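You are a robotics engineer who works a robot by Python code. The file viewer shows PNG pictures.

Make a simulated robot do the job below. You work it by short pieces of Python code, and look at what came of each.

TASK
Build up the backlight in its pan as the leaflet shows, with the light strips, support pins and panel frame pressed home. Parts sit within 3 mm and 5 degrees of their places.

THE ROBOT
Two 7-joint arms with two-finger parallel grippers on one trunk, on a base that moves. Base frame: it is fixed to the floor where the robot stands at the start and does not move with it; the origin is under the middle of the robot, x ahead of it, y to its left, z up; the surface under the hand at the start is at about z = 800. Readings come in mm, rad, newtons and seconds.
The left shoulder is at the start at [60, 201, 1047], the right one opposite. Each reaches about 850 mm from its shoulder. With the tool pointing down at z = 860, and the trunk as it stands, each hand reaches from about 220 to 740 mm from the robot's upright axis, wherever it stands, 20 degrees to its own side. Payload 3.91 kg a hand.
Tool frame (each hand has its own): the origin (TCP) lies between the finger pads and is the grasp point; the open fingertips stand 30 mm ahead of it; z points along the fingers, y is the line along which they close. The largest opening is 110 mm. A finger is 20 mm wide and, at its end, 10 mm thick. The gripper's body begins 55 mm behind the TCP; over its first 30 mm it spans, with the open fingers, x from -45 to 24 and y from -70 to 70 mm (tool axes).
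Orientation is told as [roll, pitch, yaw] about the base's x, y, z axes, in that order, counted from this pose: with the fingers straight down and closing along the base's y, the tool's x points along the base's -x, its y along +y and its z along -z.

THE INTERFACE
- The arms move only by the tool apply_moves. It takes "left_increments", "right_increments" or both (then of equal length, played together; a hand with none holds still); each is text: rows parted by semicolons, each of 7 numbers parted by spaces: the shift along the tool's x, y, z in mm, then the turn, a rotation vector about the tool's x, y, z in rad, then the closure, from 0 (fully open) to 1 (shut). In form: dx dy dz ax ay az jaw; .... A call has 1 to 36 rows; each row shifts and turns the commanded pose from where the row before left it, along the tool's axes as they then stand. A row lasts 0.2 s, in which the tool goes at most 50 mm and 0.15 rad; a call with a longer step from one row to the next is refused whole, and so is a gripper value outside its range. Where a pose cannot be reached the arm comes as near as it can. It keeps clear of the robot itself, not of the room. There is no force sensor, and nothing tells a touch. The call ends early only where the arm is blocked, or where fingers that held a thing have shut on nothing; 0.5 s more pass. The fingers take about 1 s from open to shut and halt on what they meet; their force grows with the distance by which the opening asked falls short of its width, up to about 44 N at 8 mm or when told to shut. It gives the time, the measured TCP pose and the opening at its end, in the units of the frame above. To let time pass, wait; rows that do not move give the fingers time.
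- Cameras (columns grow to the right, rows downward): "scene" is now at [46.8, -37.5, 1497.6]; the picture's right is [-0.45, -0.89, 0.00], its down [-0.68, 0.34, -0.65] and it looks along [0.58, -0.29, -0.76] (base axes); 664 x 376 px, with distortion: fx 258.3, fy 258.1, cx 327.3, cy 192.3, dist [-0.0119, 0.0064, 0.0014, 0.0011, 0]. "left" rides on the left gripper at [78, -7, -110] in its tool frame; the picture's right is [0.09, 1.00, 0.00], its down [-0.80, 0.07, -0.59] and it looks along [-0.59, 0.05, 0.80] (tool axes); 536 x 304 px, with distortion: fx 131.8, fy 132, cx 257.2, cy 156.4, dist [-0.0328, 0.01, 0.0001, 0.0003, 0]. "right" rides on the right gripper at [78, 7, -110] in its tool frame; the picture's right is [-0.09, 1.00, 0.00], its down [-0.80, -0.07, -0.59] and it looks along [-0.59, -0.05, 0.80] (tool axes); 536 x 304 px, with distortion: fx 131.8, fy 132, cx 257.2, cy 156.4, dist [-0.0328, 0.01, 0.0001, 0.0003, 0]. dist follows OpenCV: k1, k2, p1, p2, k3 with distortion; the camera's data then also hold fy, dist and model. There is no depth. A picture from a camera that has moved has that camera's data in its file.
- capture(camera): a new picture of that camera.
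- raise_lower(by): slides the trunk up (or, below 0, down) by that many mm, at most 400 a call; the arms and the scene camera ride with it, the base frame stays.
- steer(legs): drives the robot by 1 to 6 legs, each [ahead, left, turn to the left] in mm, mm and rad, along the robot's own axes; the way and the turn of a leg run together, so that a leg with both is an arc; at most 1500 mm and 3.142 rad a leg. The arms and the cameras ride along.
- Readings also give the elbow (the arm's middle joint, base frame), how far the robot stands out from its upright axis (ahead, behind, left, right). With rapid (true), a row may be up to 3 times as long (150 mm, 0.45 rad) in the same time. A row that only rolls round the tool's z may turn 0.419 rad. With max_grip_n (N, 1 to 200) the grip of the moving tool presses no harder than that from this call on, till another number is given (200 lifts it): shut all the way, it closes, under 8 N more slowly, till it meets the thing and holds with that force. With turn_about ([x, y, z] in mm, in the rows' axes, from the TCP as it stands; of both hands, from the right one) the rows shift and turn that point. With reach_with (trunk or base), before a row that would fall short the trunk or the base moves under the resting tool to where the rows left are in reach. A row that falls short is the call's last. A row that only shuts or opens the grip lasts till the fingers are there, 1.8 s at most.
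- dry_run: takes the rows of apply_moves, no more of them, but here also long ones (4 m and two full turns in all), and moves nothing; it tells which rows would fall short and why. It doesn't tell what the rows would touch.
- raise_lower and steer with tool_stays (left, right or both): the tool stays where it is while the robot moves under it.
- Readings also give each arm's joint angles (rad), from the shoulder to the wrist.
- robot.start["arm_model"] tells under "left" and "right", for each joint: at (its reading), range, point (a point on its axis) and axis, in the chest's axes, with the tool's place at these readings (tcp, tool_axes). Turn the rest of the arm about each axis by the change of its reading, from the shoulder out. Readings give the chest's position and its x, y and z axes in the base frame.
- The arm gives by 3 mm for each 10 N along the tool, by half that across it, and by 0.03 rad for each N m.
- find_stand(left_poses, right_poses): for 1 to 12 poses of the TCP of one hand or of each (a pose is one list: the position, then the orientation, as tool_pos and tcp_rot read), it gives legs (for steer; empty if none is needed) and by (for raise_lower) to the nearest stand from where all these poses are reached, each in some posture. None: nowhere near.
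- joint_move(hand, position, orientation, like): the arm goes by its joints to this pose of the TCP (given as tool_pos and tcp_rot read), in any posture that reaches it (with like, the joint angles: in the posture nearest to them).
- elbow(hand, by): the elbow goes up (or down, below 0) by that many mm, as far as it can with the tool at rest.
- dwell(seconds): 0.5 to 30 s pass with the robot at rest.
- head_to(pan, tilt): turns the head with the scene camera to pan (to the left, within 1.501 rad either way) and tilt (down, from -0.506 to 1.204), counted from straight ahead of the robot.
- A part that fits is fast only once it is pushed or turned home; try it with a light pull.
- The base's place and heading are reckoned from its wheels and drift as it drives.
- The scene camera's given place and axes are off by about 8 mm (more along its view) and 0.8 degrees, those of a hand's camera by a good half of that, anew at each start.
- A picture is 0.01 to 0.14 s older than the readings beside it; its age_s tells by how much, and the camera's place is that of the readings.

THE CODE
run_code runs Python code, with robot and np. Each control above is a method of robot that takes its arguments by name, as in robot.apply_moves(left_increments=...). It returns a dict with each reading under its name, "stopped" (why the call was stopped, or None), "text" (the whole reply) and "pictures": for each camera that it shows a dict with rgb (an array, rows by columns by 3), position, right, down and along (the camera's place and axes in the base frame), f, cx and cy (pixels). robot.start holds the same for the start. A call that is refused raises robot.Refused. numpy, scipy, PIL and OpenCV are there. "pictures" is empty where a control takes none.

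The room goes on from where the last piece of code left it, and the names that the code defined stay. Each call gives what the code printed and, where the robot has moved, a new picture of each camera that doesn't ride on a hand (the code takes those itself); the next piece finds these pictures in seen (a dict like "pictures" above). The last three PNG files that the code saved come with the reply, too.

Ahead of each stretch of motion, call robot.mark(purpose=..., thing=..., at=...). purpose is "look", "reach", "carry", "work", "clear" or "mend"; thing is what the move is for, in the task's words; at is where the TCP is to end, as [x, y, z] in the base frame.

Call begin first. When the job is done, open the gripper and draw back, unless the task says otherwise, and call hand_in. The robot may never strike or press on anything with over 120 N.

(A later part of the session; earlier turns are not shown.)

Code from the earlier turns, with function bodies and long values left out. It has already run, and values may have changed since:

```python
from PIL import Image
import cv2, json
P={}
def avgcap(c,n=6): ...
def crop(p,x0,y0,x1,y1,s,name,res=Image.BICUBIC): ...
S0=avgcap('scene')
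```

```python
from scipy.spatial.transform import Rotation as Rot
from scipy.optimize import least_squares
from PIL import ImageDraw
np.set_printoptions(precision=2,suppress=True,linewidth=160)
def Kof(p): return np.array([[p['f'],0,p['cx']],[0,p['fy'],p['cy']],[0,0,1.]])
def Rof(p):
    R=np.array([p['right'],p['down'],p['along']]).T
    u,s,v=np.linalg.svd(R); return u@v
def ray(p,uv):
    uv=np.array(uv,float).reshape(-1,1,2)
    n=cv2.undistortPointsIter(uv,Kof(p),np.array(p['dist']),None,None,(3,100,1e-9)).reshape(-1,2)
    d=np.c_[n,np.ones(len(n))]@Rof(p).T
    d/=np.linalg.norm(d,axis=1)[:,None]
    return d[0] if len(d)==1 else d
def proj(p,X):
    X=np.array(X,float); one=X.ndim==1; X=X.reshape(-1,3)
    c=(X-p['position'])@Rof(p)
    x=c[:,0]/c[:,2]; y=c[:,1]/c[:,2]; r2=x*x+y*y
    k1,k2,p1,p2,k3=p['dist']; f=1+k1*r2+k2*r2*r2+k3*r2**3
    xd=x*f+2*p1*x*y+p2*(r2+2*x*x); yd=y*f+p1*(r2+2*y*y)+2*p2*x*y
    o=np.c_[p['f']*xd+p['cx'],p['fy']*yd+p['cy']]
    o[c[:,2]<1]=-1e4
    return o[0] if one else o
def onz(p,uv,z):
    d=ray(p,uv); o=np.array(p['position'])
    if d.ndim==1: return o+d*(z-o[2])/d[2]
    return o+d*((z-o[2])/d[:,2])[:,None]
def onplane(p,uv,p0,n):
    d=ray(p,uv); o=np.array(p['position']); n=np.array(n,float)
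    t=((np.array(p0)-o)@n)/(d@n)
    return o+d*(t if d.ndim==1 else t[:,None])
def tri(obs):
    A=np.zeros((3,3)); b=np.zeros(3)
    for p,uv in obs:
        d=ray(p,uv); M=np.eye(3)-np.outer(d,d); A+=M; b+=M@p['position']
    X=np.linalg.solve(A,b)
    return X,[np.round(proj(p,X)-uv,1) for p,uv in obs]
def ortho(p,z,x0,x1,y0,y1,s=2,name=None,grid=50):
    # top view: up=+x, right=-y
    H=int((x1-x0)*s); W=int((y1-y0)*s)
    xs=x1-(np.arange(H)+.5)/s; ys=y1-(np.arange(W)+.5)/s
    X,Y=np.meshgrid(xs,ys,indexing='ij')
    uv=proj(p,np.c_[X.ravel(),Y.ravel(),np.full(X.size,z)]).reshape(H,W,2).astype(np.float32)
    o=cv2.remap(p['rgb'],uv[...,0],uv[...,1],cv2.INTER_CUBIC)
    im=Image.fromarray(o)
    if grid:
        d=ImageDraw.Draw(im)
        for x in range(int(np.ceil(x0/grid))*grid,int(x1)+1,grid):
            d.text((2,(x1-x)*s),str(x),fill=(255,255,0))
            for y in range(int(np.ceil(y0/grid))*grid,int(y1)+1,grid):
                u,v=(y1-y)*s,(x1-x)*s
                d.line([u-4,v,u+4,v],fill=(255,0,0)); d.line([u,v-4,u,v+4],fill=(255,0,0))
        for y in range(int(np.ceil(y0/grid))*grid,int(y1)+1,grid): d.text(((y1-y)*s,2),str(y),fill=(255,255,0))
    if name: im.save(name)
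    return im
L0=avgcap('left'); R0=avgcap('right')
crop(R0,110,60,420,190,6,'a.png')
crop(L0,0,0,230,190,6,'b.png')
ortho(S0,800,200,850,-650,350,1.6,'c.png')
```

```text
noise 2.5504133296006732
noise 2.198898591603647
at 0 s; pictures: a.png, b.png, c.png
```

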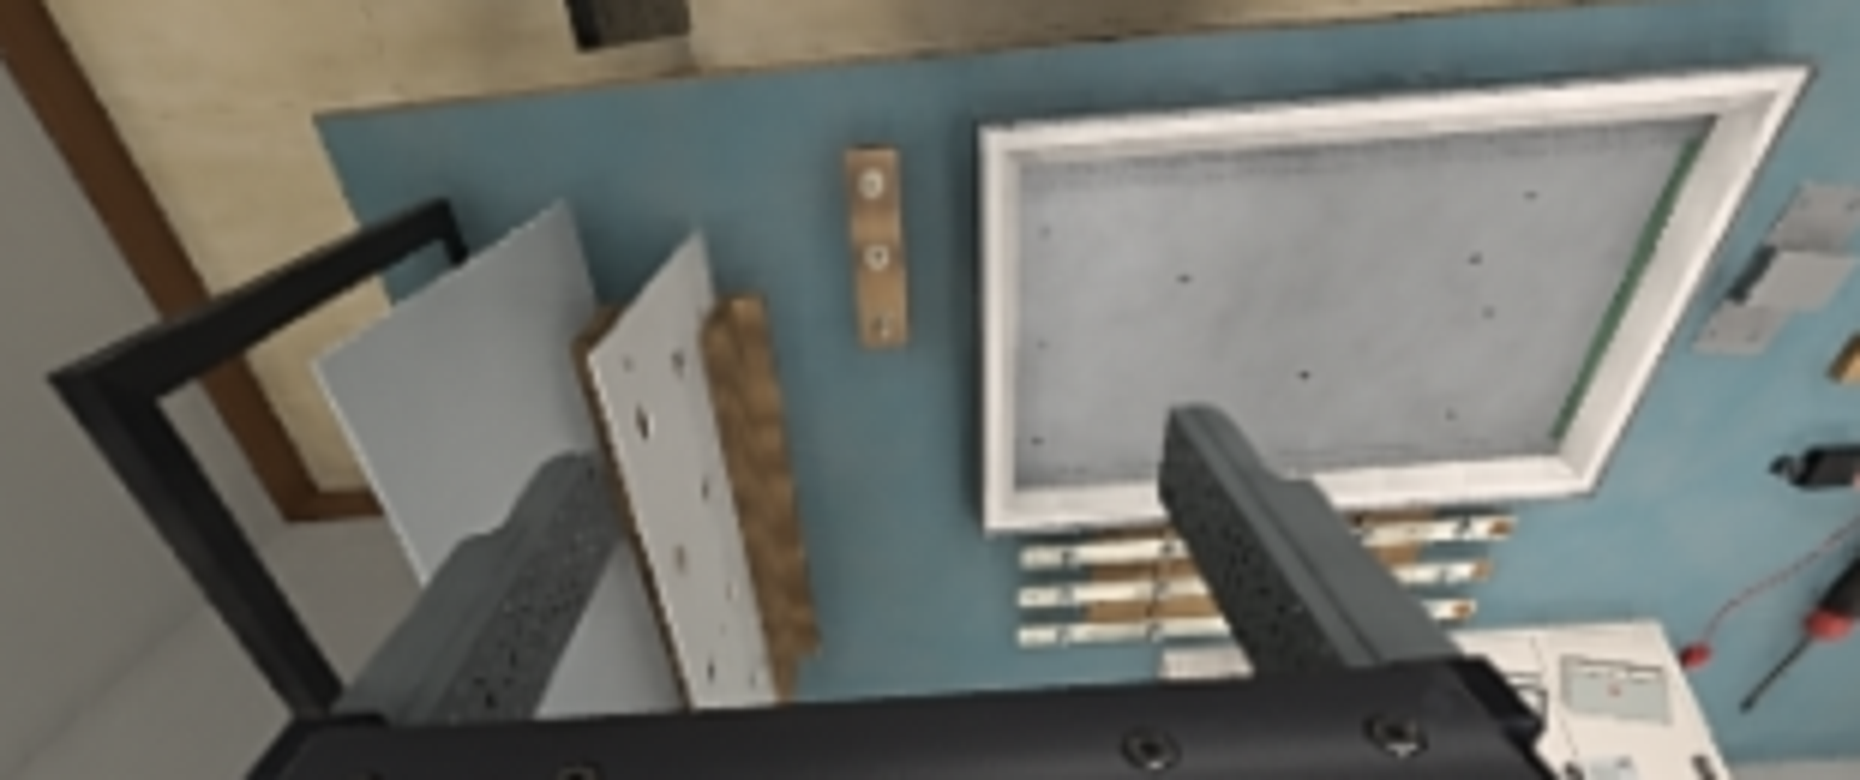

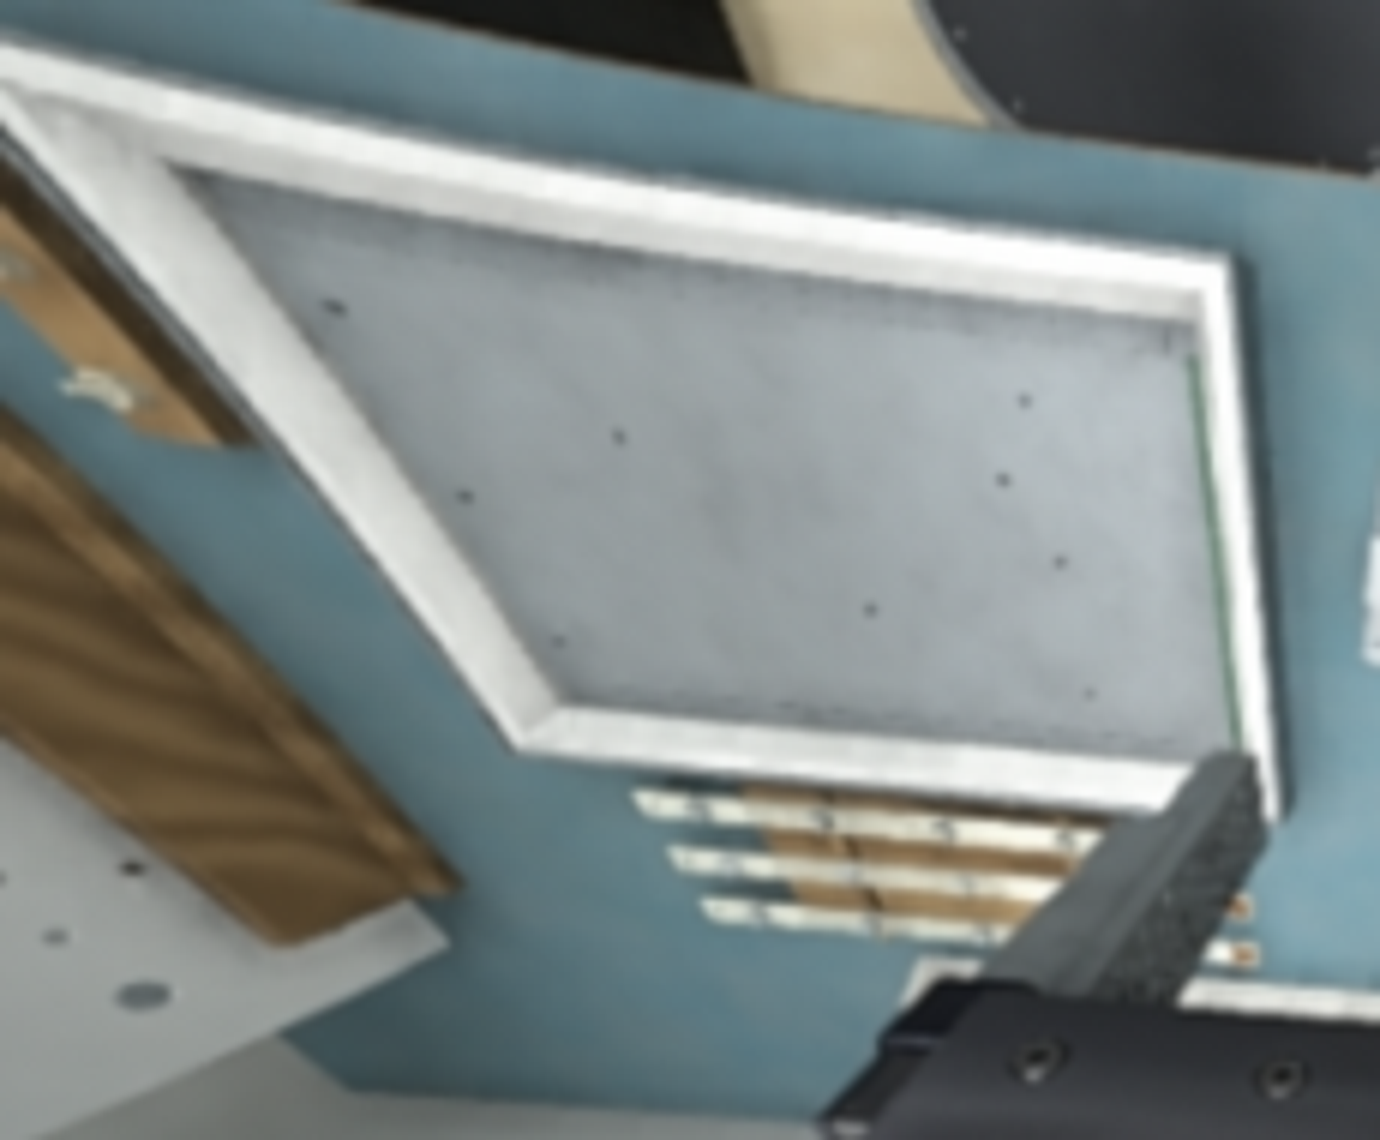

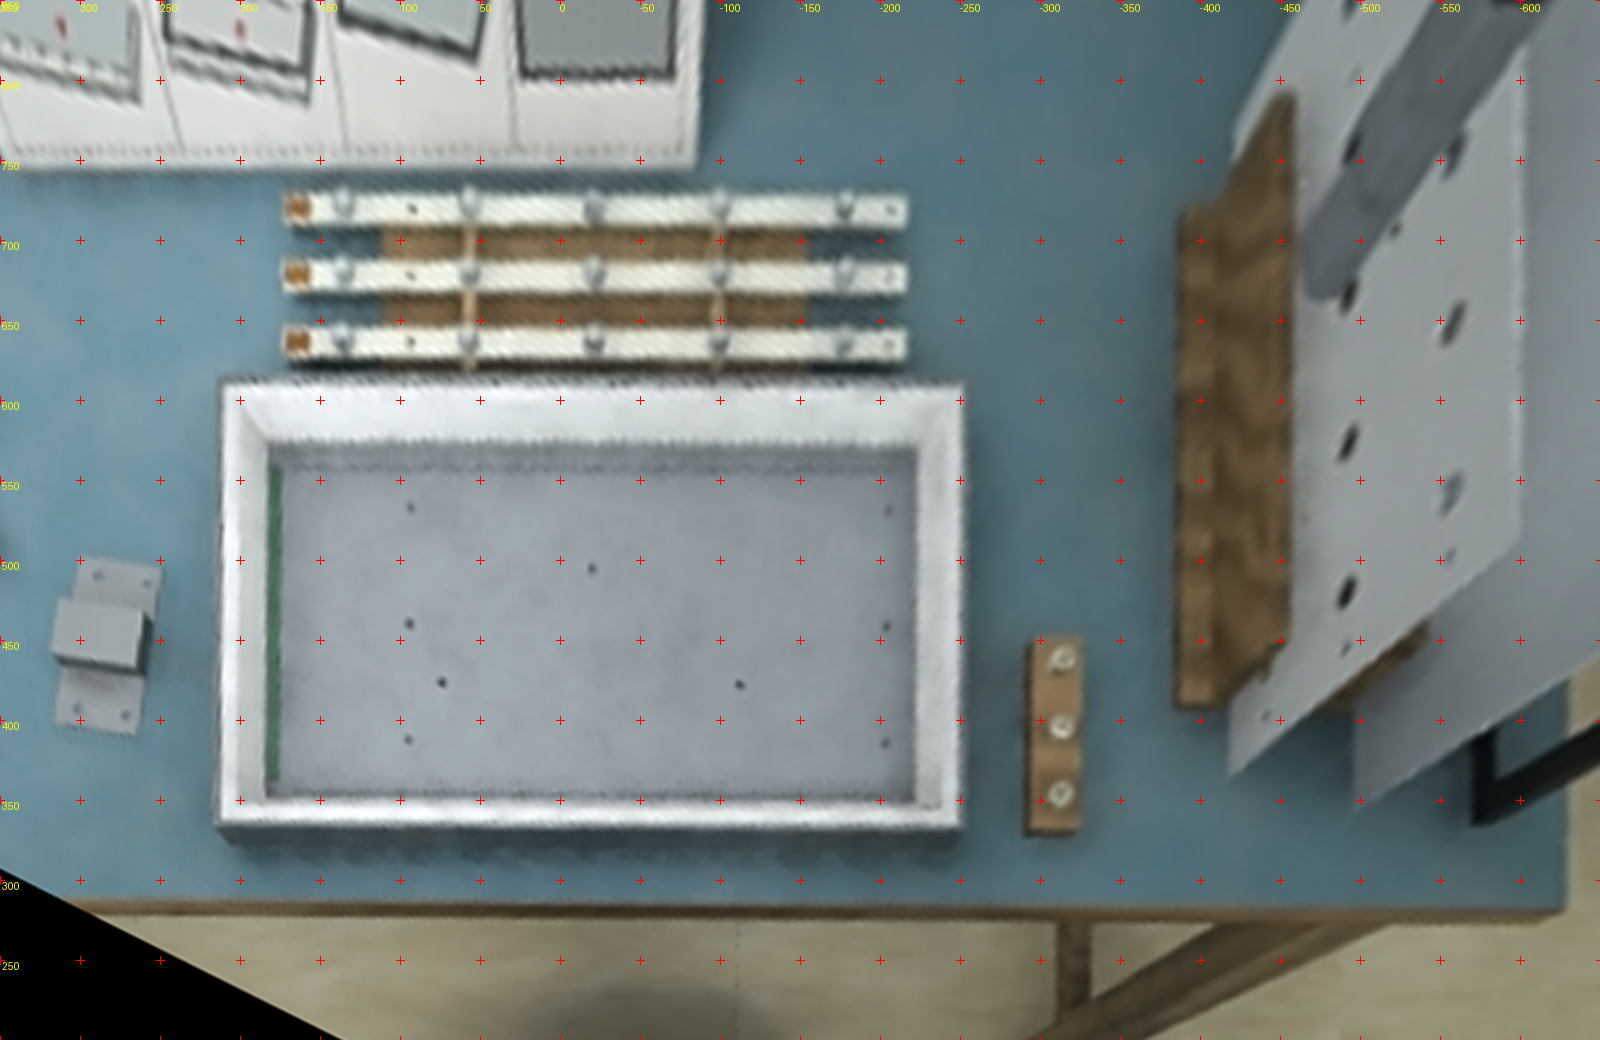

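```python
def C(x0,y0,s): return lambda X,Y: np.array([x0+X/s-.5,y0+Y/s-.5])
sb=C(165,165,8); rb=C(110,60,6); lb=C(0,0,6); sc=C(320,60,6)
def dark(p,uv,r=2.5):
    g=p['rgb'].astype(float).mean(2); u,v=uv
    for it in range(3):
        U,V=np.meshgrid(np.arange(int(u-r-3),int(u+r+5)),np.arange(int(v-r-3),int(v+r+5)))
        U=np.clip(U,0,g.shape[1]-1);V=np.clip(V,0,g.shape[0]-1)
        d=np.hypot(U-u,V-v); G=g[V,U]
        ring=(d>r)&(d<r+1.8); A=np.c_[np.ones(ring.sum()),U[ring]-u,V[ring]-v]
        c=np.linalg.lstsq(A,G[ring],rcond=None)[0]
        w=(c[0]+c[1]*(U-u)+c[2]*(V-v)-G)*(d<=r); w=np.clip(w-0.15*w.max(),0,None)
        u,v=(w*U).sum()/w.sum(),(w*V).sum()/w.sum()
    return np.array([u,v])
hs=dict(A1=(412,659),A2=(450,823),A3=(493,1008),B1=(1141,374),B2=(1212,508),B3=(1293,656),P1=(531,888),P2=(734,620),P3=(1031,676))
hr=dict(A3=(1531,195),P1=(1476,259),A2=(1489,312),A1=(1451,415),P2=(1304,374),P3=(1184,278),B3=(1046,232),B2=(1042,344),B1=(1037,441))
hl=dict(A3=(1024,400),P1=(1003,480),A2=(1060,562),A1=(1090,693),P2=(871,609),P3=(619,436),B3=(333,307),B2=(464,496),B1=(558,641))
S0['cam']='scene';L0['cam']='left';R0['cam']='right'
OBS={}
for k in hs:
    OBS[k]=[(S0,dark(S0,sb(*hs[k]))),(R0,dark(R0,rb(*hr[k]))),(L0,dark(L0,lb(*hl[k])))]
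OBS['panFL']=[(S0,sb(58,613)),(R0,rb(1594,496)),(L0,lb(1285,825))]
OBS['panFR']=[(S0,sb(1167,205)),(R0,rb(982,536)),(L0,lb(512,754))]
OBS['panNR']=[(S0,sb(1477,716)),(R0,rb(976,121))]
OBS['panNL']=[(S0,sb(138,1342)),(R0,rb(1817,61)),(L0,lb(1237,251))]
OBS['tabNR']=[(S0,sc(826,963)),(R0,rb(314,120))]
OBS['refNB']=[(S0,sc(419,992)),(R0,rb(699,228))]
OBS['refNT']=[(S0,sc(517,704)),(R0,rb(587,360))]
OBS['refFB']=[(S0,sc(73,545)),(L0,lb(452,942))]
OBS['difNB']=[(S0,sc(560,970)),(R0,rb(563,198))]
OBS['difNT']=[(S0,sc(726,606)),(R0,rb(312,366))]
OBS['frNT']=[(S0,sc(897,531)),(R0,rb(48,376))]
OBS['frNB']=[(S0,sc(680,930)),(R0,rb(447,197))]
OBS['pin1']=[(S0,sb(1586,608)),(R0,rb(872,184))]
OBS['pin2']=[(S0,sb(1531,523)),(R0,rb(877,256))]
OBS['pin3']=[(S0,sb(1479,443)),(R0,rb(882,326)),(L0,lb(108,392))]
OBS['con1']=[(S0,sb(180,520)),(R0,rb(1500,526))]
OBS['con2']=[(S0,sb(166,441)),(R0,rb(1480,570)),(L0,lb(1238,906))]
OBS['con3']=[(S0,sb(153,368)),(R0,rb(1463,610)),(L0,lb(1244,954))]
OBS['end1']=[(S0,sb(1072,197)),(R0,rb(1019,558)),(L0,lb(637,802))]
OBS['end2']=[(S0,sb(1038,137)),(R0,rb(1017,598)),(L0,lb(673,858))]
OBS['end3']=[(S0,sb(1005,78)),(R0,rb(1016,636)),(L0,lb(704,909))]
for k,o in OBS.items():
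    X,e=tri(o); print(k,X,e)
def adj(p,c):
    q=dict(p); R=Rof(p); R2=R@Rot.from_rotvec(c[3:]).as_matrix()
    q['position']=np.array(p['position'])+R@c[:3]; q['right'],q['down'],q['along']=R2.T
    return q
cams=['scene','left','right']
def BA(OBS):
    ks=list(OBS); X0=np.array([tri(OBS[k])[0] for k in ks])
    def f(x):
        cc={c:x[6*i:6*i+6] for i,c in enumerate(cams)}; X=x[18:].reshape(-1,3); r=[]
        for i,k in enumerate(ks):
            sg=.2 if len(k)==2 else .6
            for p,uv in OBS[k]: r+=list((proj(adj(p,cc[p['cam']]),X[i])-uv)/sg)
        for c in cams:
            m=1 if c=='scene' else .55
            r+=list(cc[c][:3]/(5*m))+list(cc[c][3:]/(0.009*m))
        return np.array(r)
    s=least_squares(f,np.r_[np.zeros(18),X0.ravel()],loss='soft_l1',x_scale='jac')
    return {c:s.x[6*i:6*i+6] for i,c in enumerate(cams)},dict(zip(ks,s.x[18:].reshape(-1,3))),s
CC,PT,s=BA(OBS); print(s.cost)
for c in CC: print(c,CC[c][:3],np.degrees(CC[c][3:]))
for k in PT: print(k,PT[k])
```

```text
A1 [520.01  87.06 810.21] [array([1.8, 0.9]), array([1. , 0.2]), array([0.4, 1. ])]
A2 [449.66  88.48 809.51] [array([1.7, 0.9]), array([1. , 0.4]), array([0.3, 0.8])]
A3 [379.79  89.57 808.2 ] [array([1.6, 0.7]), array([1.1, 0.3]), array([0.4, 1. ])]
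B1 [ 515.12 -202.38  811.78] [array([0.9, 1.7]), array([0.4, 0.3]), array([-0.3,  1.4])]
B2 [ 445.99 -201.35  810.67] [array([0.7, 1.5]), array([0.4, 0.1]), array([-0.2,  1.5])]
B3 [ 376.4  -201.04  808.93] [array([0.5, 1.4]), array([ 0.3, -0. ]), array([-0. ,  1.9])]
P1 [414.59  69.17 808.01] [array([1.5, 0.9]), array([1. , 0.2]), array([0.3, 1.1])]
P2 [483.03 -22.59 808.75] [array([1.3, 1.2]), array([0.7, 0.3]), array([0.1, 1. ])]
P3 [ 412.24 -112.36  808.  ] [array([0.9, 1.4]), array([0.5, 0.2]), array([0. , 1.5])]
panFL [582.45 196.18 831.28] [array([1.6, 1. ]), array([0.8, 0.4]), array([0.2, 0.7])]
panFR [ 575.56 -243.51  834.09] [array([1.2, 1.5]), array([0.5, 0.2]), array([-0.1,  1.6])]
panNR [ 313.25 -242.63  841.38] [array([1.2, 0.6]), array([0.7, 1. ])]
panNL [320.2  201.35 826.45] [array([1.7, 1. ]), array([ 1.7, -0.2]), array([0.3, 1.8])]
tabNR [ 276.45 -610.44  816.19] [array([-1. ,  0.1]), array([-1. , -0.4])]
refNB [ 352.01 -404.25  826.96] [array([-0., -0.]), array([-0., -0.])]
refNT [ 347.79 -400.25 1046.27] [array([-0., -0.]), array([-0., -0.])]
refFB [ 736.35 -404.85  821.08] [array([0.4, 1.9]), array([-0.8,  1.8])]
difNB [ 328.77 -476.13  829.96] [array([0.2, 0. ]), array([0.2, 0.1])]
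difNT [ 325.76 -467.36 1089.47] [array([-1.3,  0.2]), array([-1.9, -0.5])]
frNT [ 318.5  -540.27 1101.62] [array([-2.1,  1.4]), array([-4.2,  0.4])]
frNB [ 318.9  -540.1   837.86] [array([-0.8, -0. ]), array([-0.8, -0.4])]
pin1 [ 338.45 -301.27  831.98] [array([0.5, 0.2]), array([0.3, 0.4])]
pin2 [ 377.38 -301.76  832.94] [array([0.7, 0.4]), array([0.4, 0.5])]
pin3 [ 420.3  -303.77  821.41] [array([0.4, 1.6]), array([ 0.1, -0. ]), array([-0.4,  2. ])]
con1 [626.18 160.62 804.03] [array([0.9, 1.4]), array([0.3, 1.1])]
con2 [657.27 153.44 814.15] [array([2.4, 1.2]), array([1. , 0.5]), array([0.4, 0.9])]
con3 [696.51 152.77 815.52] [array([2.5, 1.1]), array([1. , 0.5]), array([0.5, 0.8])]
end1 [ 612.07 -213.91  815.46] [array([1.2, 1.8]), array([0.5, 0.4]), array([-0.2,  1.4])]
end2 [ 652.14 -214.64  814.85] [array([1.3, 1.7]), array([0.5, 0.5]), array([-0.1,  1.2])]
end3 [ 691.67 -214.94  815.85] [array([1.4, 1.7]), array([0.6, 0.6]), array([-0. ,  1.1])]
11.87741732829481
scene [ 0.19  4.19 10.75] [-0.27  0.18  0.24]
left [0.38 0.38 0.58] [-0.01  0.17 -0.28]
right [-0.38  0.6  -2.73] [ 0.02 -0.02  0.13]
A1 [520.07  86.53 807.4 ]
A2 [449.65  87.93 807.44]
A3 [379.6   88.95 806.84]
B1 [ 516.04 -203.1   807.15]
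B2 [ 446.36 -201.8   806.76]
B3 [ 376.43 -201.28  805.64]
P1 [414.4   68.57 806.19]
P2 [483.23 -22.99 805.73]
P3 [ 412.3  -112.59  805.06]
panFL [582.96 195.2  828.17]
panFR [ 576.57 -244.28  829.28]
panNR [ 312.21 -242.15  834.06]
panNL [319.98 199.49 826.18]
tabNR [ 277.03 -625.41  790.46]
refNB [ 354.73 -410.31  805.58]
refNT [ 355.65 -412.3  1020.92]
refFB [ 740.78 -409.83  811.05]
difNB [ 331.42 -485.9   805.37]
difNT [ 335.11 -489.55 1060.43]
frNT [ 323.55 -559.3  1081.17]
frNB [ 322.26 -555.04  809.14]
pin1 [ 338.68 -302.32  819.34]
pin2 [ 378.63 -303.17  819.23]
pin3 [ 420.78 -304.62  816.8 ]
con1 [617.69 153.57 810.67]
con2 [658.29 153.1  810.55]
con3 [697.66 152.56 811.58]
end1 [ 613.63 -214.81  810.3 ]
end2 [ 653.94 -215.56  809.59]
end3 [ 693.74 -215.9   810.46]
at 0 s; pictures: none, as the robot has not moved
```

```python
def A(p): return adj(p,CC[p['cam']])
def planeview(p,o,eu,ev,u0,u1,v0,v1,s=2,name=None,grid=50):
    # image right = eu from u0..u1, image up = ev from v0..v1
    W=int((u1-u0)*s); H=int((v1-v0)*s)
    us=u0+(np.arange(W)+.5)/s; vs=v1-(np.arange(H)+.5)/s
    U,V=np.meshgrid(us,vs)
    X=np.array(o,float)+U.ravel()[:,None]*np.array(eu,float)+V.ravel()[:,None]*np.array(ev,float)
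    uv=proj(p,X).reshape(H,W,2).astype(np.float32)
    im=Image.fromarray(cv2.remap(p['rgb'],uv[...,0],uv[...,1],cv2.INTER_CUBIC))
    if grid:
        d=ImageDraw.Draw(im)
        gu=range(int(np.ceil(u0/grid))*grid,int(u1)+1,grid); gv=range(int(np.ceil(v0/grid))*grid,int(v1)+1,grid)
        for v in gv:
            d.text((2,(v1-v)*s),str(v),fill=(255,255,0))
            for u in gu:
                a,b=(u-u0)*s,(v1-v)*s
                d.line([a-4,b,a+4,b],fill=(255,0,0)); d.line([a,b-4,a,b+4],fill=(255,0,0))
        for u in gu: d.text(((u-u0)*s,2),str(u),fill=(255,255,0))
    if name: im.save(name)
    return im
def stack(ims,name,ax=0):
    if ax==0:
        W=max(i.width for i in ims); o=Image.new('RGB',(W,sum(i.height for i in ims))); y=0
        for i in ims: o.paste(i,(0,y)); y+=i.height
    else:
        H=max(i.height for i in ims); o=Image.new('RGB',(sum(i.width for i in ims),H)); x=0
        for i in ims: o.paste(i,(x,0)); x+=i.width
    o.save(name); return o
stack([planeview(A(p),[0,-411,0],[-1,0,0],[0,0,1],-780,-320,790,1050,2.2) for p in (S0,L0,R0)],'a.png')
sa=C(60,85,9)
src=np.float32([sa(55,415),sa(1468,83),sa(1748,868),sa(575,1270)])
M=cv2.getPerspectiveTransform(np.float32([[0,0],[1800,0],[1800,1200],[0,1200]]),src)
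Image.fromarray(cv2.warpPerspective(S0['rgb'],M,(1800,1200),flags=cv2.INTER_LANCZOS4|cv2.WARP_INVERSE_MAP)).save('b.png')
print(onz(A(S0),src[2:],802))
```

```text
[[729.98 -87.76 802.  ]
 [731.53 333.54 802.  ]]
at 0 s; pictures: a.png, b.png
```

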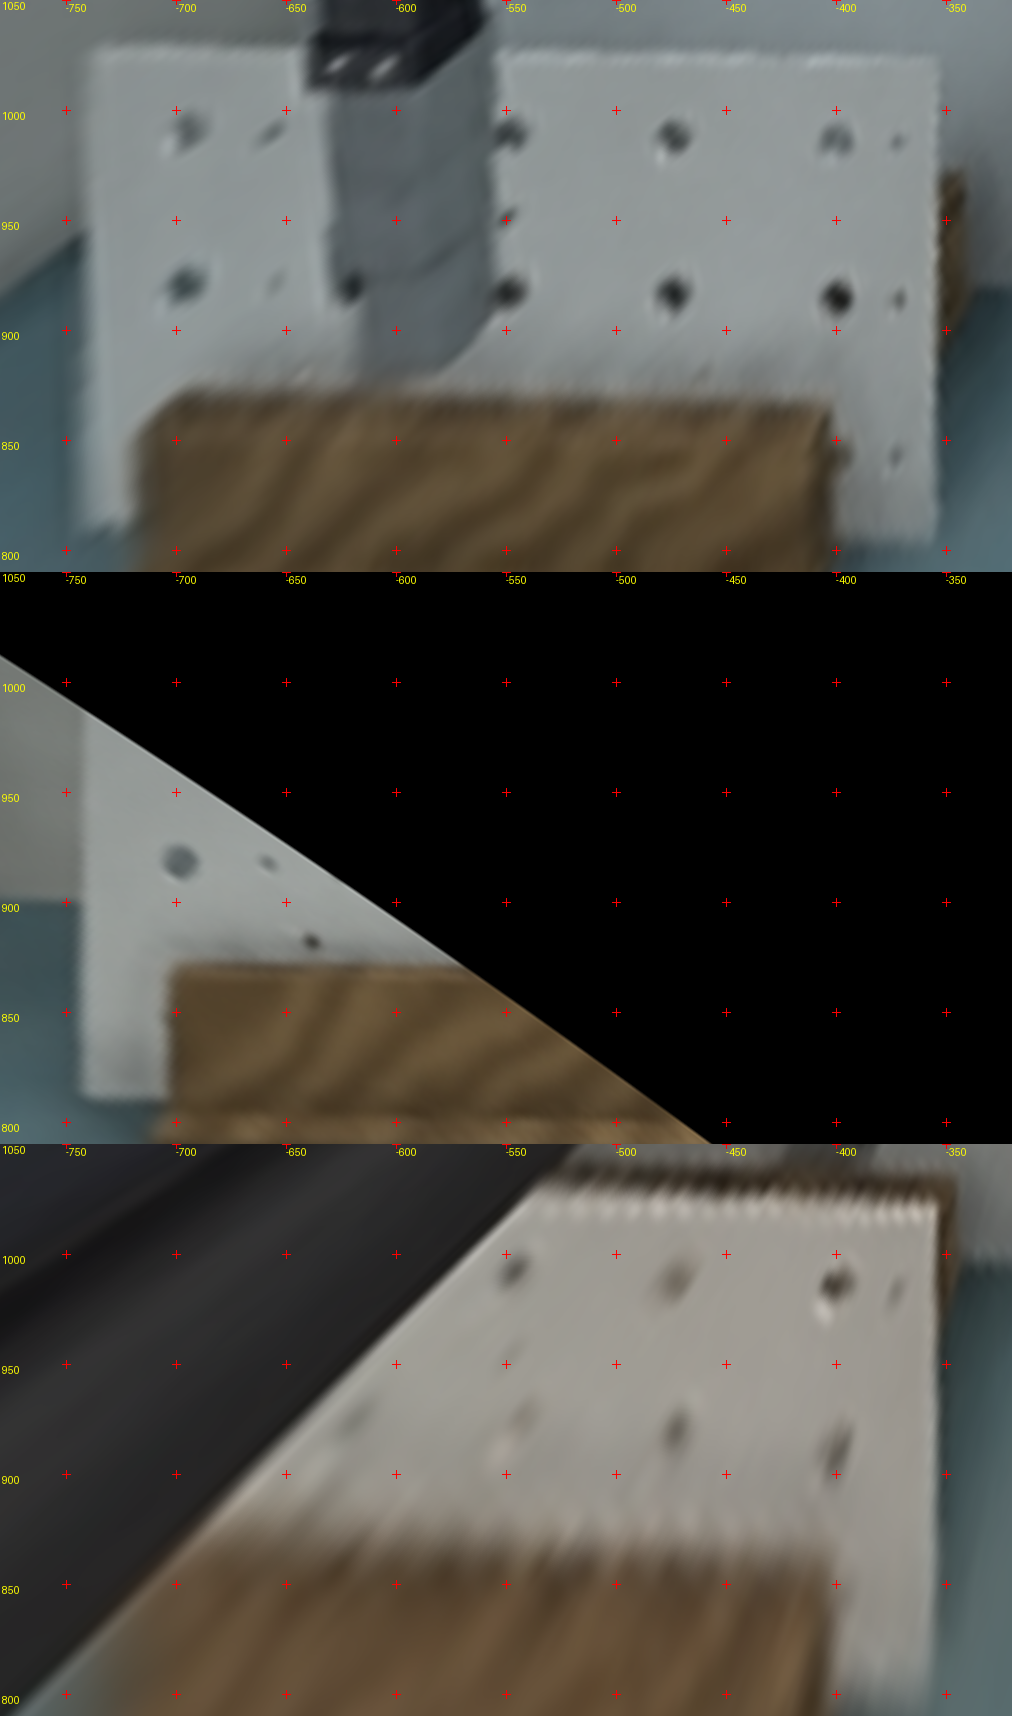

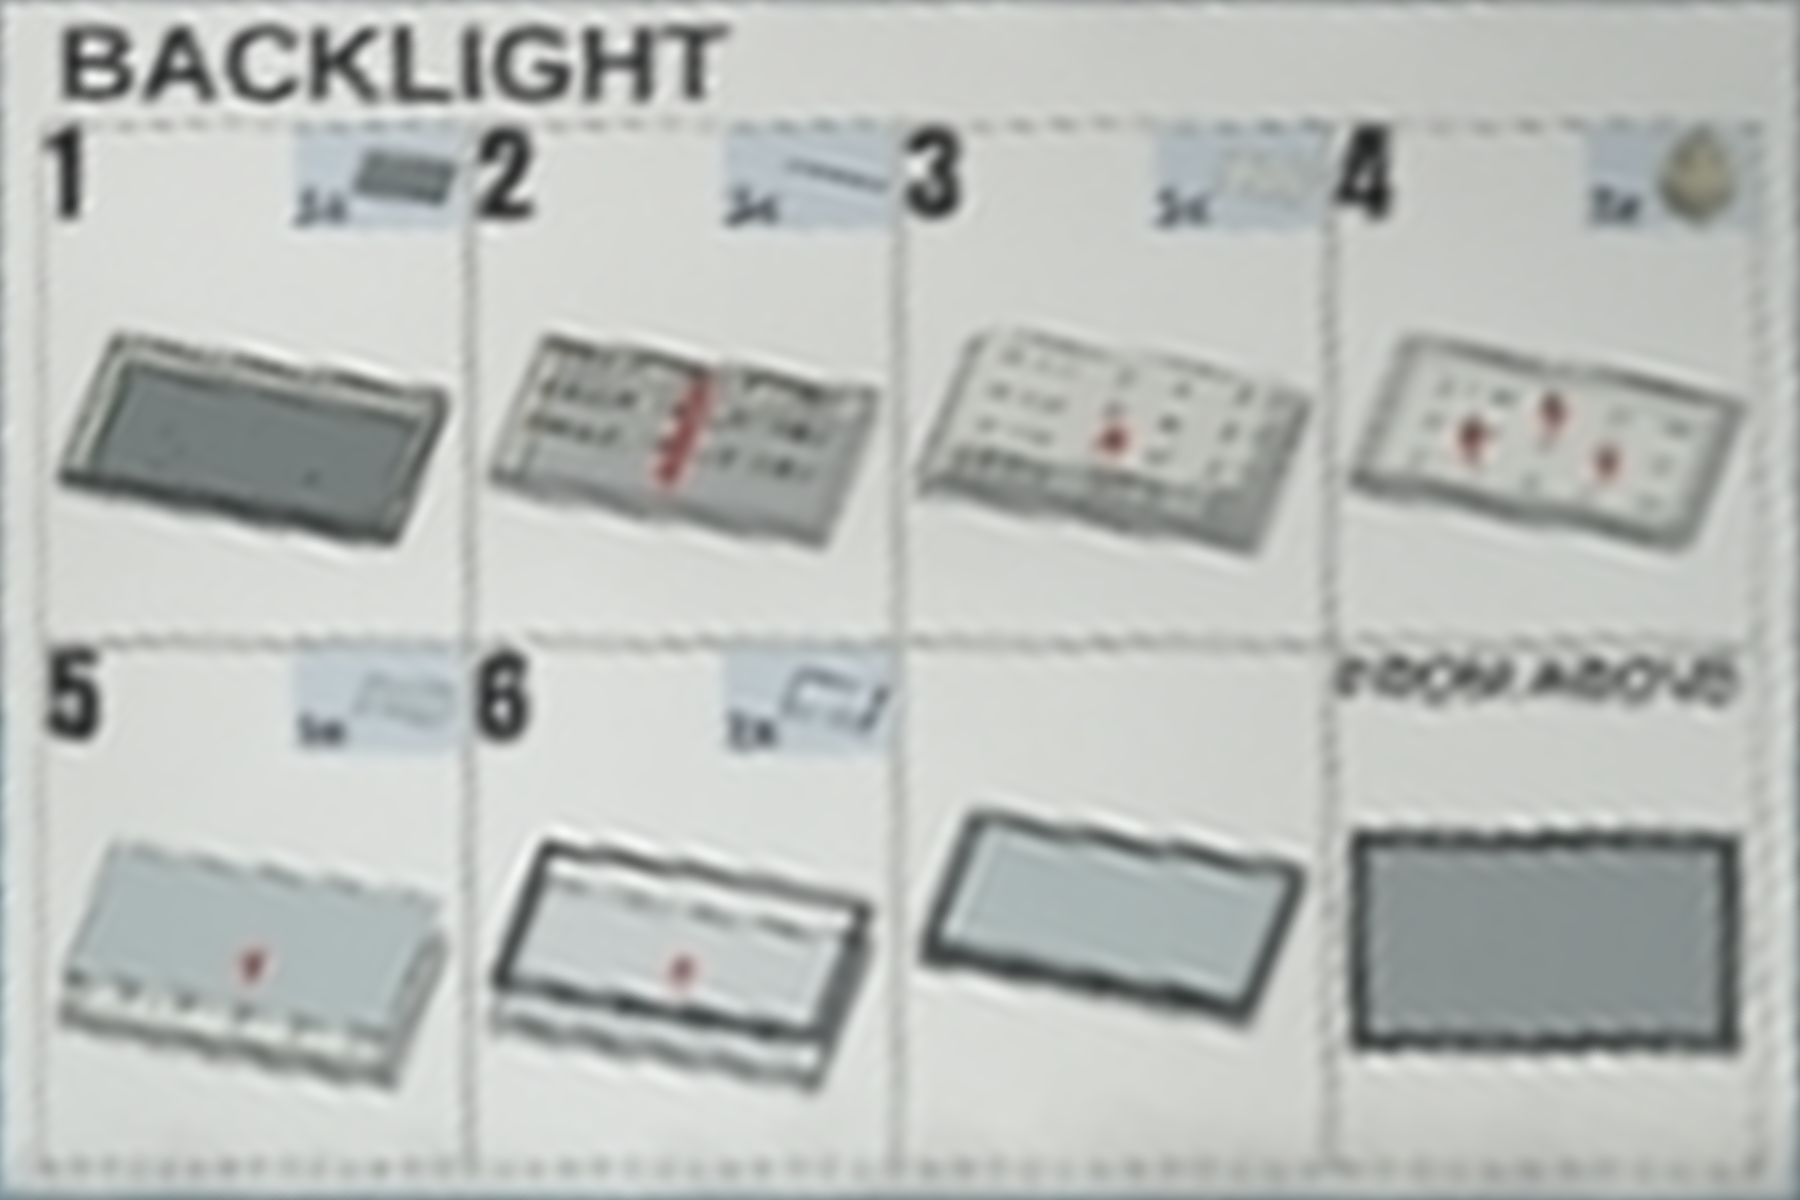

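```python
def gam(p,g):
    q=dict(p); q['rgb']=(255*(p['rgb']/255.)**g).astype(np.uint8); return q
crop(gam(R0,.55),110,0,430,90,5,'a.png')
crop(gam(S0,.55),370,220,664,376,5,'b.png')
Rb=np.array([[-1,0,0],[0,1,0],[0,0,-1.]])
def R_of(rpy): return Rot.from_euler('xyz',rpy).as_matrix()@Rb
def rpy_of(R): return Rot.from_matrix(R@Rb.T).as_euler('xyz')
def Rzy(z,y):
    z=np.array(z,float); z/=np.linalg.norm(z); y=np.array(y,float); y-=z*(y@z); y/=np.linalg.norm(y)
    return np.c_[np.cross(y,z),y,z]
def pose6(p,R): return [float(v) for v in list(p)+list(rpy_of(R))]
print(onz(A(R0),[290,54],200),onz(A(R0),[290,54],300),onz(A(L0),[225,30],250))
print(tri([(A(S0),np.array([1255/3,822/3])),(A(R0),np.array([620/3,205/3]))]))
print(tri([(A(S0),np.array([1255/3,822/3])),(A(R0),np.array([675/3,197/3]))]))
for z in (800,900,1000,1100): print(z,onz(A(R0),[330,15],z))
for yaw in (np.pi/2,-np.pi/2):
    ps=[[695,-30,836,0,0,yaw],[695,-30,930,0,0,yaw],[378,-30,832,0,0,yaw]]
    print(robot.find_stand(right_poses=ps)); print(robot.find_stand(left_poses=ps))
for s in (1,-1):
    ps=[pose6([345,-411,915],Rzy([1,0,-.01],[0,s,0])),pose6([448,-230,870],Rzy([0,1,-.15],[0,0,s])),pose6([448,-230,870],Rzy([0,1,-1.4],[0,0,s]))]
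    print(s,robot.find_stand(right_poses=ps))
```

```text
[239.41 -62.02 200.  ] [240.84 -82.23 300.  ] [223.26 138.12 250.  ]
(array([ 263.57, -571.33,  443.69]), [array([-0.5, -0.1]), array([-0.3, -0.2])])
(array([ 236.47, -431.6 ,  686.89]), [array([-8.9, -4. ]), array([-5.4, -6.9])])
800 [170.87 -77.94 800.  ]
900 [ 187.26 -118.6   900.  ]
1000 [ 203.65 -159.26 1000.  ]
1100 [ 220.04 -199.92 1100.  ]
{'stopped': None, 'text': 'legs: [[225.0, 0.0, 0.0]]\nby: -200.0', 'legs': [[225.0, 0.0, 0.0]], 'by': -200.0, 'pictures': {}}
{'stopped': None, 'text': 'legs: [[225.0, -75.0, 0.0]]\nby: -200.0', 'legs': [[225.0, -75.0, 0.0]], 'by': -200.0, 'pictures': {}}
{'stopped': None, 'text': 'legs: [[225.0, 0.0, 0.0]]\nby: -200.0', 'legs': [[225.0, 0.0, 0.0]], 'by': -200.0, 'pictures': {}}
{'stopped': None, 'text': 'legs: [[225.0, -75.0, 0.0]]\nby: -200.0', 'legs': [[225.0, -75.0, 0.0]], 'by': -200.0, 'pictures': {}}
1 {'stopped': None, 'text': 'legs: []\nby: 0.0', 'legs': [], 'by': 0.0, 'pictures': {}}
-1 {'stopped': None, 'text': 'legs: []\nby: 0.0', 'legs': [], 'by': 0.0, 'pictures': {}}
at 0 s; pictures: scene, a.png, b.png
```

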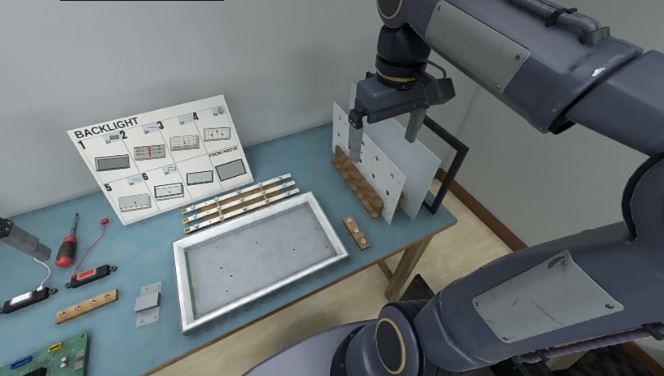

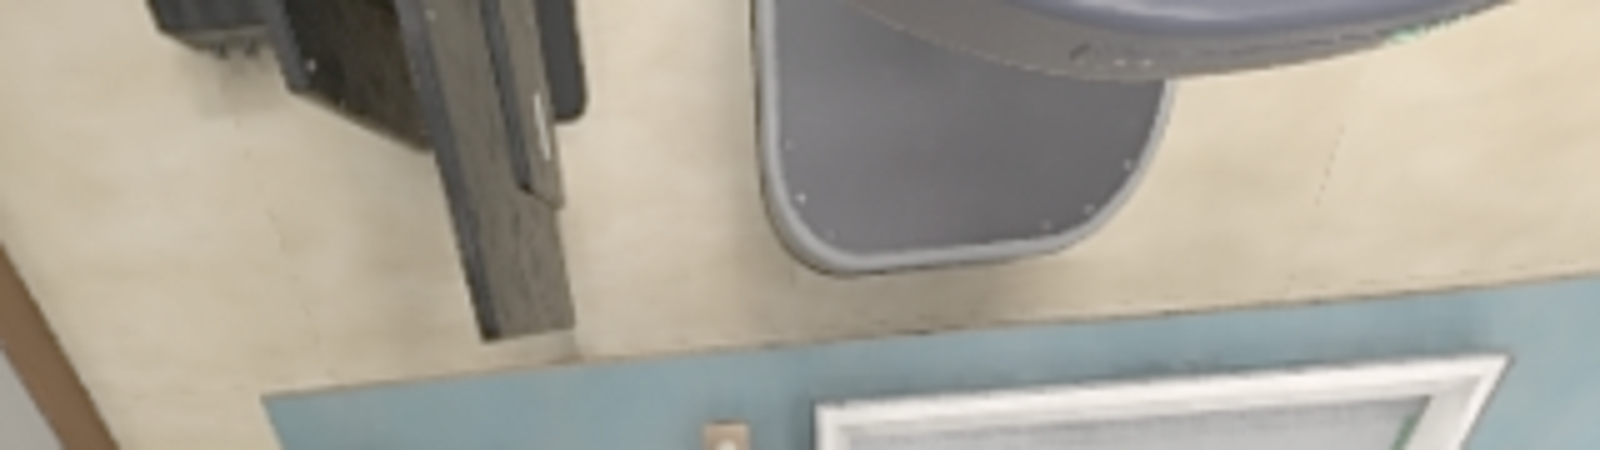

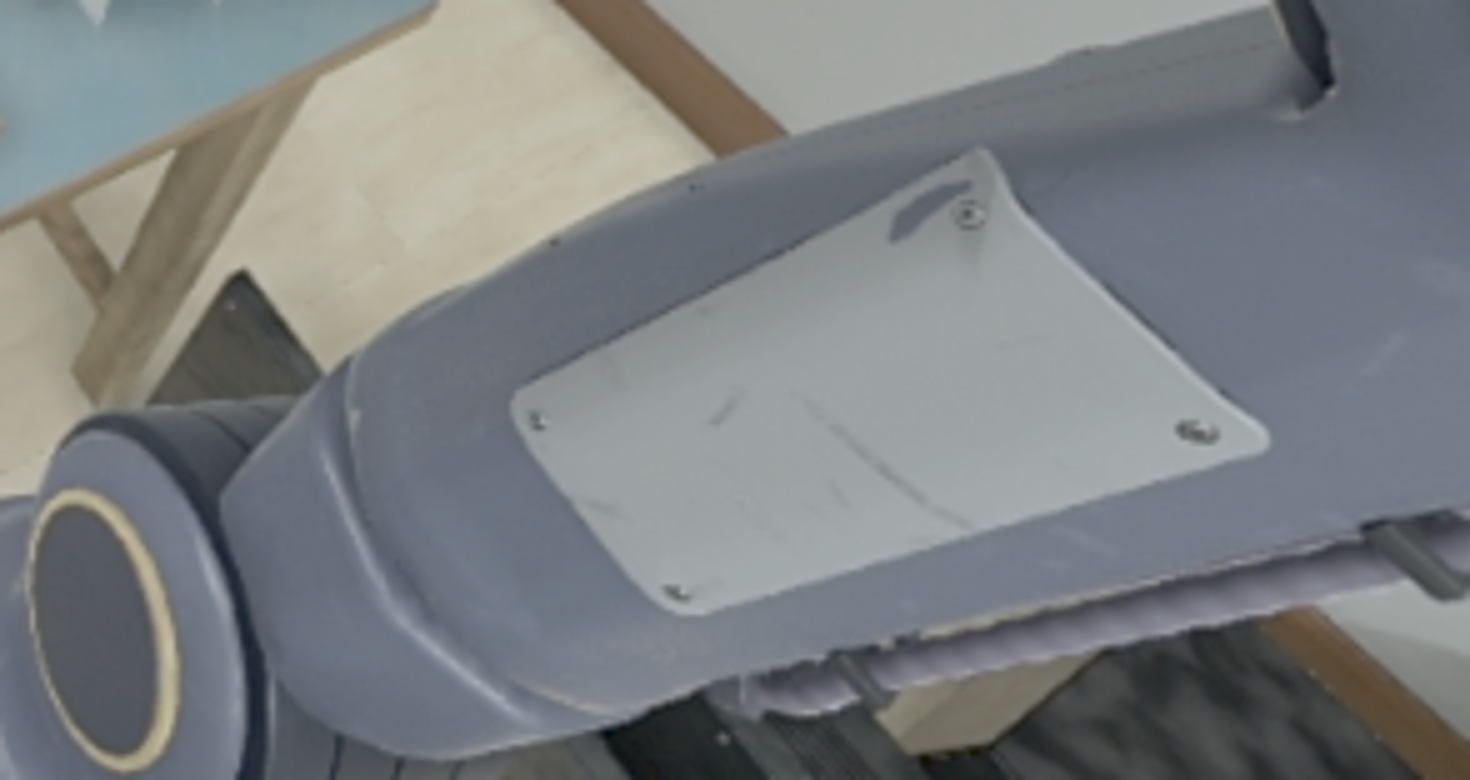

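```python
AM=robot.start['arm_model']
def fk(h,q,chest=(1.9,-.9,1046.1)):
    m=AM[h]; R=np.eye(3); t=np.zeros(3); pts=[]
    for i in range(7):
        a=np.array(m['axis'][i]); a=a/np.linalg.norm(a); p=np.array(m['point'][i])
        pts.append(R@p+t)
        Ri=Rot.from_rotvec(a*(q[i]-m['at'][i])).as_matrix()
        t=R@(p-Ri@p)+t; R=R@Ri
    return R@np.array(m['tcp'])+t+chest, R@np.array(m['tool_axes']).T, np.array(pts)+chest
def ik(h,p,R,q0,chest=(1.9,-.9,1046.1),w=1.0):
    lo,hi=np.array(AM[h]['range']).T; q0=np.clip(q0,lo+.06,hi-.06)
    def f(q):
        a,b,_=fk(h,q,chest)
        return np.r_[a-p,300*Rot.from_matrix(b@R.T).as_rotvec(),w*(q-q0)]
    s=least_squares(f,q0,bounds=(lo+.05,hi-.05))
    return s.x,np.linalg.norm(s.fun[:6])
ST=robot.start
def cur(h): return np.array(ST[h+'_tool_pos'],float),R_of(ST[h+'_tcp_rot'])
def rows_from(p,R,poses):
    out=[]
    for (p2,R2,j) in poses:
        d=R.T@(np.array(p2)-p); a=Rot.from_matrix(R.T@R2).as_rotvec()
        out.append('%.3f %.3f %.3f %.5f %.5f %.5f %.4f'%(*d,*a,j)); p,R=np.array(p2,float),R2
    return '; '.join(out)
def dry(h,poses):
    r=robot.dry_run(**{h+'_increments':rows_from(*cur(h),poses)}); print(r['text']); return r
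for z in (800,850,900,950,1000): print(z,onz(A(S0),[330,324],z),onz(A(S0),[290,340],z),onz(A(S0),[260,360],z),onz(A(R0),[345,15],z))
for x in (600,620,640,660):
    print(x); dry('right',[([x,-30,900],R_of([0,0,np.pi/2]),0),([x,-30,836],R_of([0,0,np.pi/2]),0)])
    print(ik('right',np.array([x,-30,836]),R_of([0,0,np.pi/2]),np.array(ST['right_joint angles'])))
```

```text
800 [ 187.99 -116.78  800.  ] [199.85 -17.12 800.  ] [193.25  58.   800.  ] [174.57 -36.75 800.  ]
850 [ 177.95 -111.14  850.  ] [188.94 -18.74 850.  ] [182.82  50.91 850.  ] [182.4  -61.08 850.  ]
900 [ 167.9 -105.5  900. ] [178.04 -20.36 900.  ] [172.4   43.82 900.  ] [190.24 -85.4  900.  ]
950 [157.86 -99.86 950.  ] [167.13 -21.98 950.  ] [161.97  36.73 950.  ] [ 198.07 -109.73  950.  ]
1000 [ 147.82  -94.23 1000.  ] [ 156.23  -23.6  1000.  ] [ 151.55   29.64 1000.  ] [ 205.91 -134.06 1000.  ]
600
every row is in reach
(array([-0.11,  1.23,  0.39,  1.03, -0.78,  1.16, -0.89]), np.float64(0.009855111253409122))
620
every row is in reach
(array([-0.12,  1.28,  0.37,  0.9 , -0.75,  1.21, -0.96]), np.float64(0.01257197282724842))
640
every row is in reach
(array([-0.15,  1.34,  0.35,  0.75, -0.72,  1.26, -1.03]), np.float64(0.016934672265134558))
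660
every row is in reach
(array([-0.17,  1.41,  0.32,  0.57, -0.68,  1.33, -1.11]), np.float64(0.02550690134556614))
at 0 s; pictures: scene
```

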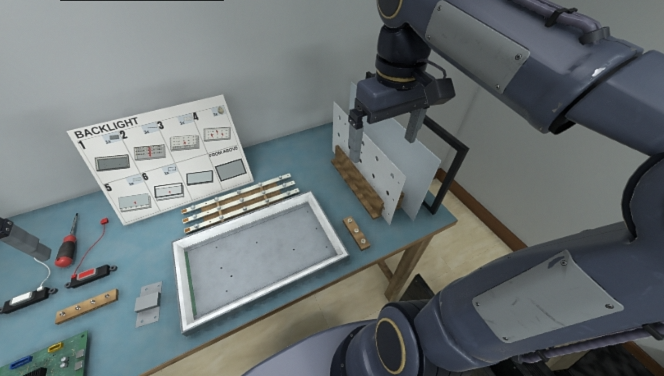

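```python
o=np.array([-55,0,0.])
for s in (1,-1):
    Rg=Rzy([1,0,0],[0,s,0]); print('s',s,'toolx',Rg[:,0])
    path=[(o+[290,-411,1000],Rg,.7),(o+[290,-411,920],Rg,.7),(o+[365,-411,920],Rg,.7),(o+[365,-411,1020],Rg,.7),(o+[400,-250,1020],Rg,.7),
      (o+[448,-220,950],Rzy([0,1,-.15],[0,0,s]),.7),(o+[448,-220,870],Rzy([0,1,-.15],[0,0,s]),.7),(o+[448,-220,870],Rzy([0,1,-1.4],[0,0,s]),.7)]
    dry('right',path)
    q=np.array(ST['right_joint angles'])
    for p,R,j in path:
        q,e=ik('right',p,R,q); print(p,q,round(e,1),fk('right',q)[2][3])
```

```text
s 1 toolx [ 0.  0. -1.]
right hand would fall short: row 3, 5, 6 (row 3: joint 2, 7 at its end (1 is at the shoulder); short by 18.0 mm and 0.0 rad; another posture of the arm reaches the last pose; with reach_with the robot looks for a place from which the rows are in reach)
[ 235. -411. 1000.] [-0.29 -1.42 -1.5   2.47  0.34  0.39 -2.12] 0.1 [-258.98 -311.03 1061.91]
[ 235. -411.  920.] [-0.41 -1.42 -1.88  2.37  0.57  0.49 -2.67] 0.0 [-245.9  -344.62 1049.66]
[ 310. -411.  920.] [-0.69 -1.42 -1.82  2.33  0.95  0.31 -2.95] 15.3 [-197.6  -419.09 1022.53]
[ 310. -411. 1020.] [-0.64 -1.41 -1.4   2.47  1.11  0.03 -2.8 ] 0.0 [-206.84 -408.17 1028.39]
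[ 345. -250. 1020.] [-1.25 -1.42 -1.76  2.6  -0.43 -0.64 -1.51] 71.5 [ -43.47 -518.32  986.47]
[ 393. -220.  950.] [-1.77 -1.1  -1.98  1.8   0.04  1.16 -0.32] 0.0 [ 121.69 -532.17 1088.67]
[ 393. -220.  870.] [-1.8  -1.26 -2.11  1.72 -0.07  1.15 -0.43] 0.0 [ 134.11 -532.18 1035.68]
[ 393. -220.  870.] [-2.11 -0.72 -2.29  1.97 -0.38  0.77 -0.  ] 0.0 [ 175.79 -469.24 1219.04]
s -1 toolx [-0.  0.  1.]
right hand would fall short: row 1, 2, 3, 4, 5, 6, 8 (row 1: joint 4 at its end (1 is at the shoulder); short by 112.0 mm and 1.361 rad; another posture of the arm reaches the last pose; with reach_with the robot looks for a place from which the rows are in reach)
[ 235. -411. 1000.] [ 1.36  0.34 -0.4   2.47  1.46  1.75 -0.02] 0.0 [  84.86 -416.22 1307.03]
[ 235. -411.  920.] [ 1.41  0.71 -0.33  2.37  1.5   1.79 -0.28] 0.0 [  96.74 -494.17 1213.14]
[ 310. -411.  920.] [ 1.23  0.69 -0.18  2.36  1.79  1.66 -0.23] 0.0 [ 133.1  -481.63 1222.53]
[ 310. -411. 1020.] [ 1.19  0.23 -0.18  2.47  1.77  1.52  0.09] 0.0 [  89.57 -383.47 1330.33]
[ 345. -250. 1020.] [ 1.71  0.94  1.09  2.6   2.34  0.97 -0.89] 71.4 [  22.05 -524.96 1139.59]
[ 393. -220.  950.] [ 1.45  1.39  1.46  1.8   2.81 -1.21  0.03] 0.0 [ 101.3  -533.05  989.41]
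[ 393. -220.  870.] [ 1.45  1.53  1.33  1.72  2.7  -1.23 -0.1 ] 0.0 [ 100.86 -522.48  945.6 ]
[ 393. -220.  870.] [ 1.24  1.    1.24  1.97  2.31 -0.97  0.37] 0.0 [ 152.96 -517.94 1124.83]
at 0 s; pictures: scene
```

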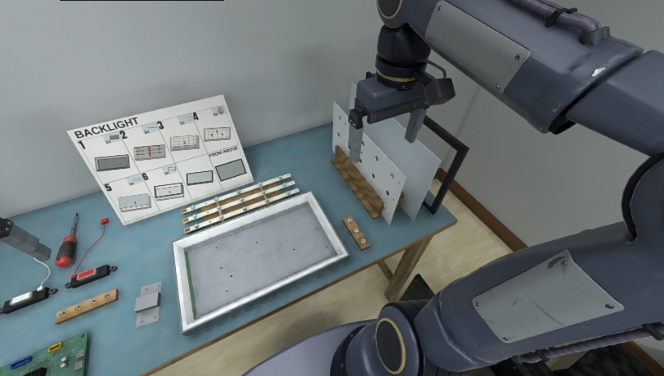

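```python
print(onplane(A(S0),src[0],[0,333.5,0],[0,1,0]), tri([(A(S0),src[0]),(A(R0),np.array([1251/3-.5,692/3-.5]))]))
for dx,dy in ((60,0),(60,-40)):
    o=np.array([-dx,-dy,0.]); Rl=R_of([0,0,-np.pi/2])
    path=[(o+[615,-10,930],Rl,.7),(o+[697,-10,900],Rl,.7),(o+[697,-10,836],Rl,.7),(o+[378,-10,900],Rl,.7),(o+[378,-10,832],Rl,.7),(o+[378,-200,832],Rl,.7),(o+[518,-200,832],Rl,.7)]
    dry('left',path)
    q=np.array(ST['left_joint angles'])
    for p,R,j in path:
        q,e=ik('left',p,R,q); print(p,q,round(e,1),fk('left',q)[2][3])
```

```text
[ 885.42  333.5  1062.51] (array([ 888.44,  334.36, 1062.33]), [array([-0.2, -0.5]), array([-0.1, -0.3])])
every row is in reach
[555. -10. 930.] [-0.29  1.01  0.27  1.16 -0.58  1.22 -0.85] 0.0 [ 335.34  183.51 1242.84]
[637. -10. 900.] [-0.28  1.3   0.26  0.65 -0.58  1.38 -1.04] 0.0 [ 373.24  146.09 1163.31]
[637. -10. 836.] [-0.25  1.38  0.24  0.67 -0.6   1.27 -1.03] 0.0 [ 382.44  144.55 1133.95]
[318. -10. 900.] [-0.51  0.68  0.24  2.05 -0.61  0.77 -0.34] 0.0 [ 245.31  193.99 1329.56]
[318. -10. 832.] [-0.55  0.85  0.11  2.07 -0.73  0.56 -0.24] 0.0 [ 277.77  151.41 1300.92]
[ 318. -200.  832.] [-0.8   1.19  0.24  1.5  -0.59  0.85 -0.17] 0.0 [ 278.6    31.65 1242.21]
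[ 458. -200.  832.] [-0.63  1.35  0.25  1.04 -0.58  1.08 -0.5 ] 0.0 [ 326.74   42.55 1182.81]
every row is in reach
[555.  30. 930.] [-0.22  0.95  0.27  1.23 -0.59  1.19 -0.89] 0.0 [ 329.55  211.73 1251.07]
[637.  30. 900.] [-0.21  1.22  0.26  0.76 -0.6   1.34 -1.06] 0.0 [ 371.63  177.34 1177.12]
[637.  30. 836.] [-0.18  1.31  0.24  0.78 -0.62  1.22 -1.05] 0.0 [ 382.36  175.44 1147.45]
[318.  30. 900.] [-0.41  0.6   0.24  2.14 -0.64  0.75 -0.4 ] 0.0 [ 236.14  224.99 1334.35]
[318.  30. 832.] [-0.46  0.79  0.1   2.15 -0.8   0.53 -0.27] 0.0 [ 275.74  181.24 1306.57]
[ 318. -160.  832.] [-0.74  1.11  0.24  1.64 -0.63  0.79 -0.15] 0.0 [ 284.31   58.83 1256.78]
[ 458. -160.  832.] [-0.56  1.26  0.25  1.2  -0.61  1.02 -0.49] 0.0 [ 333.49   74.22 1201.2 ]
at 0 s; pictures: scene
```

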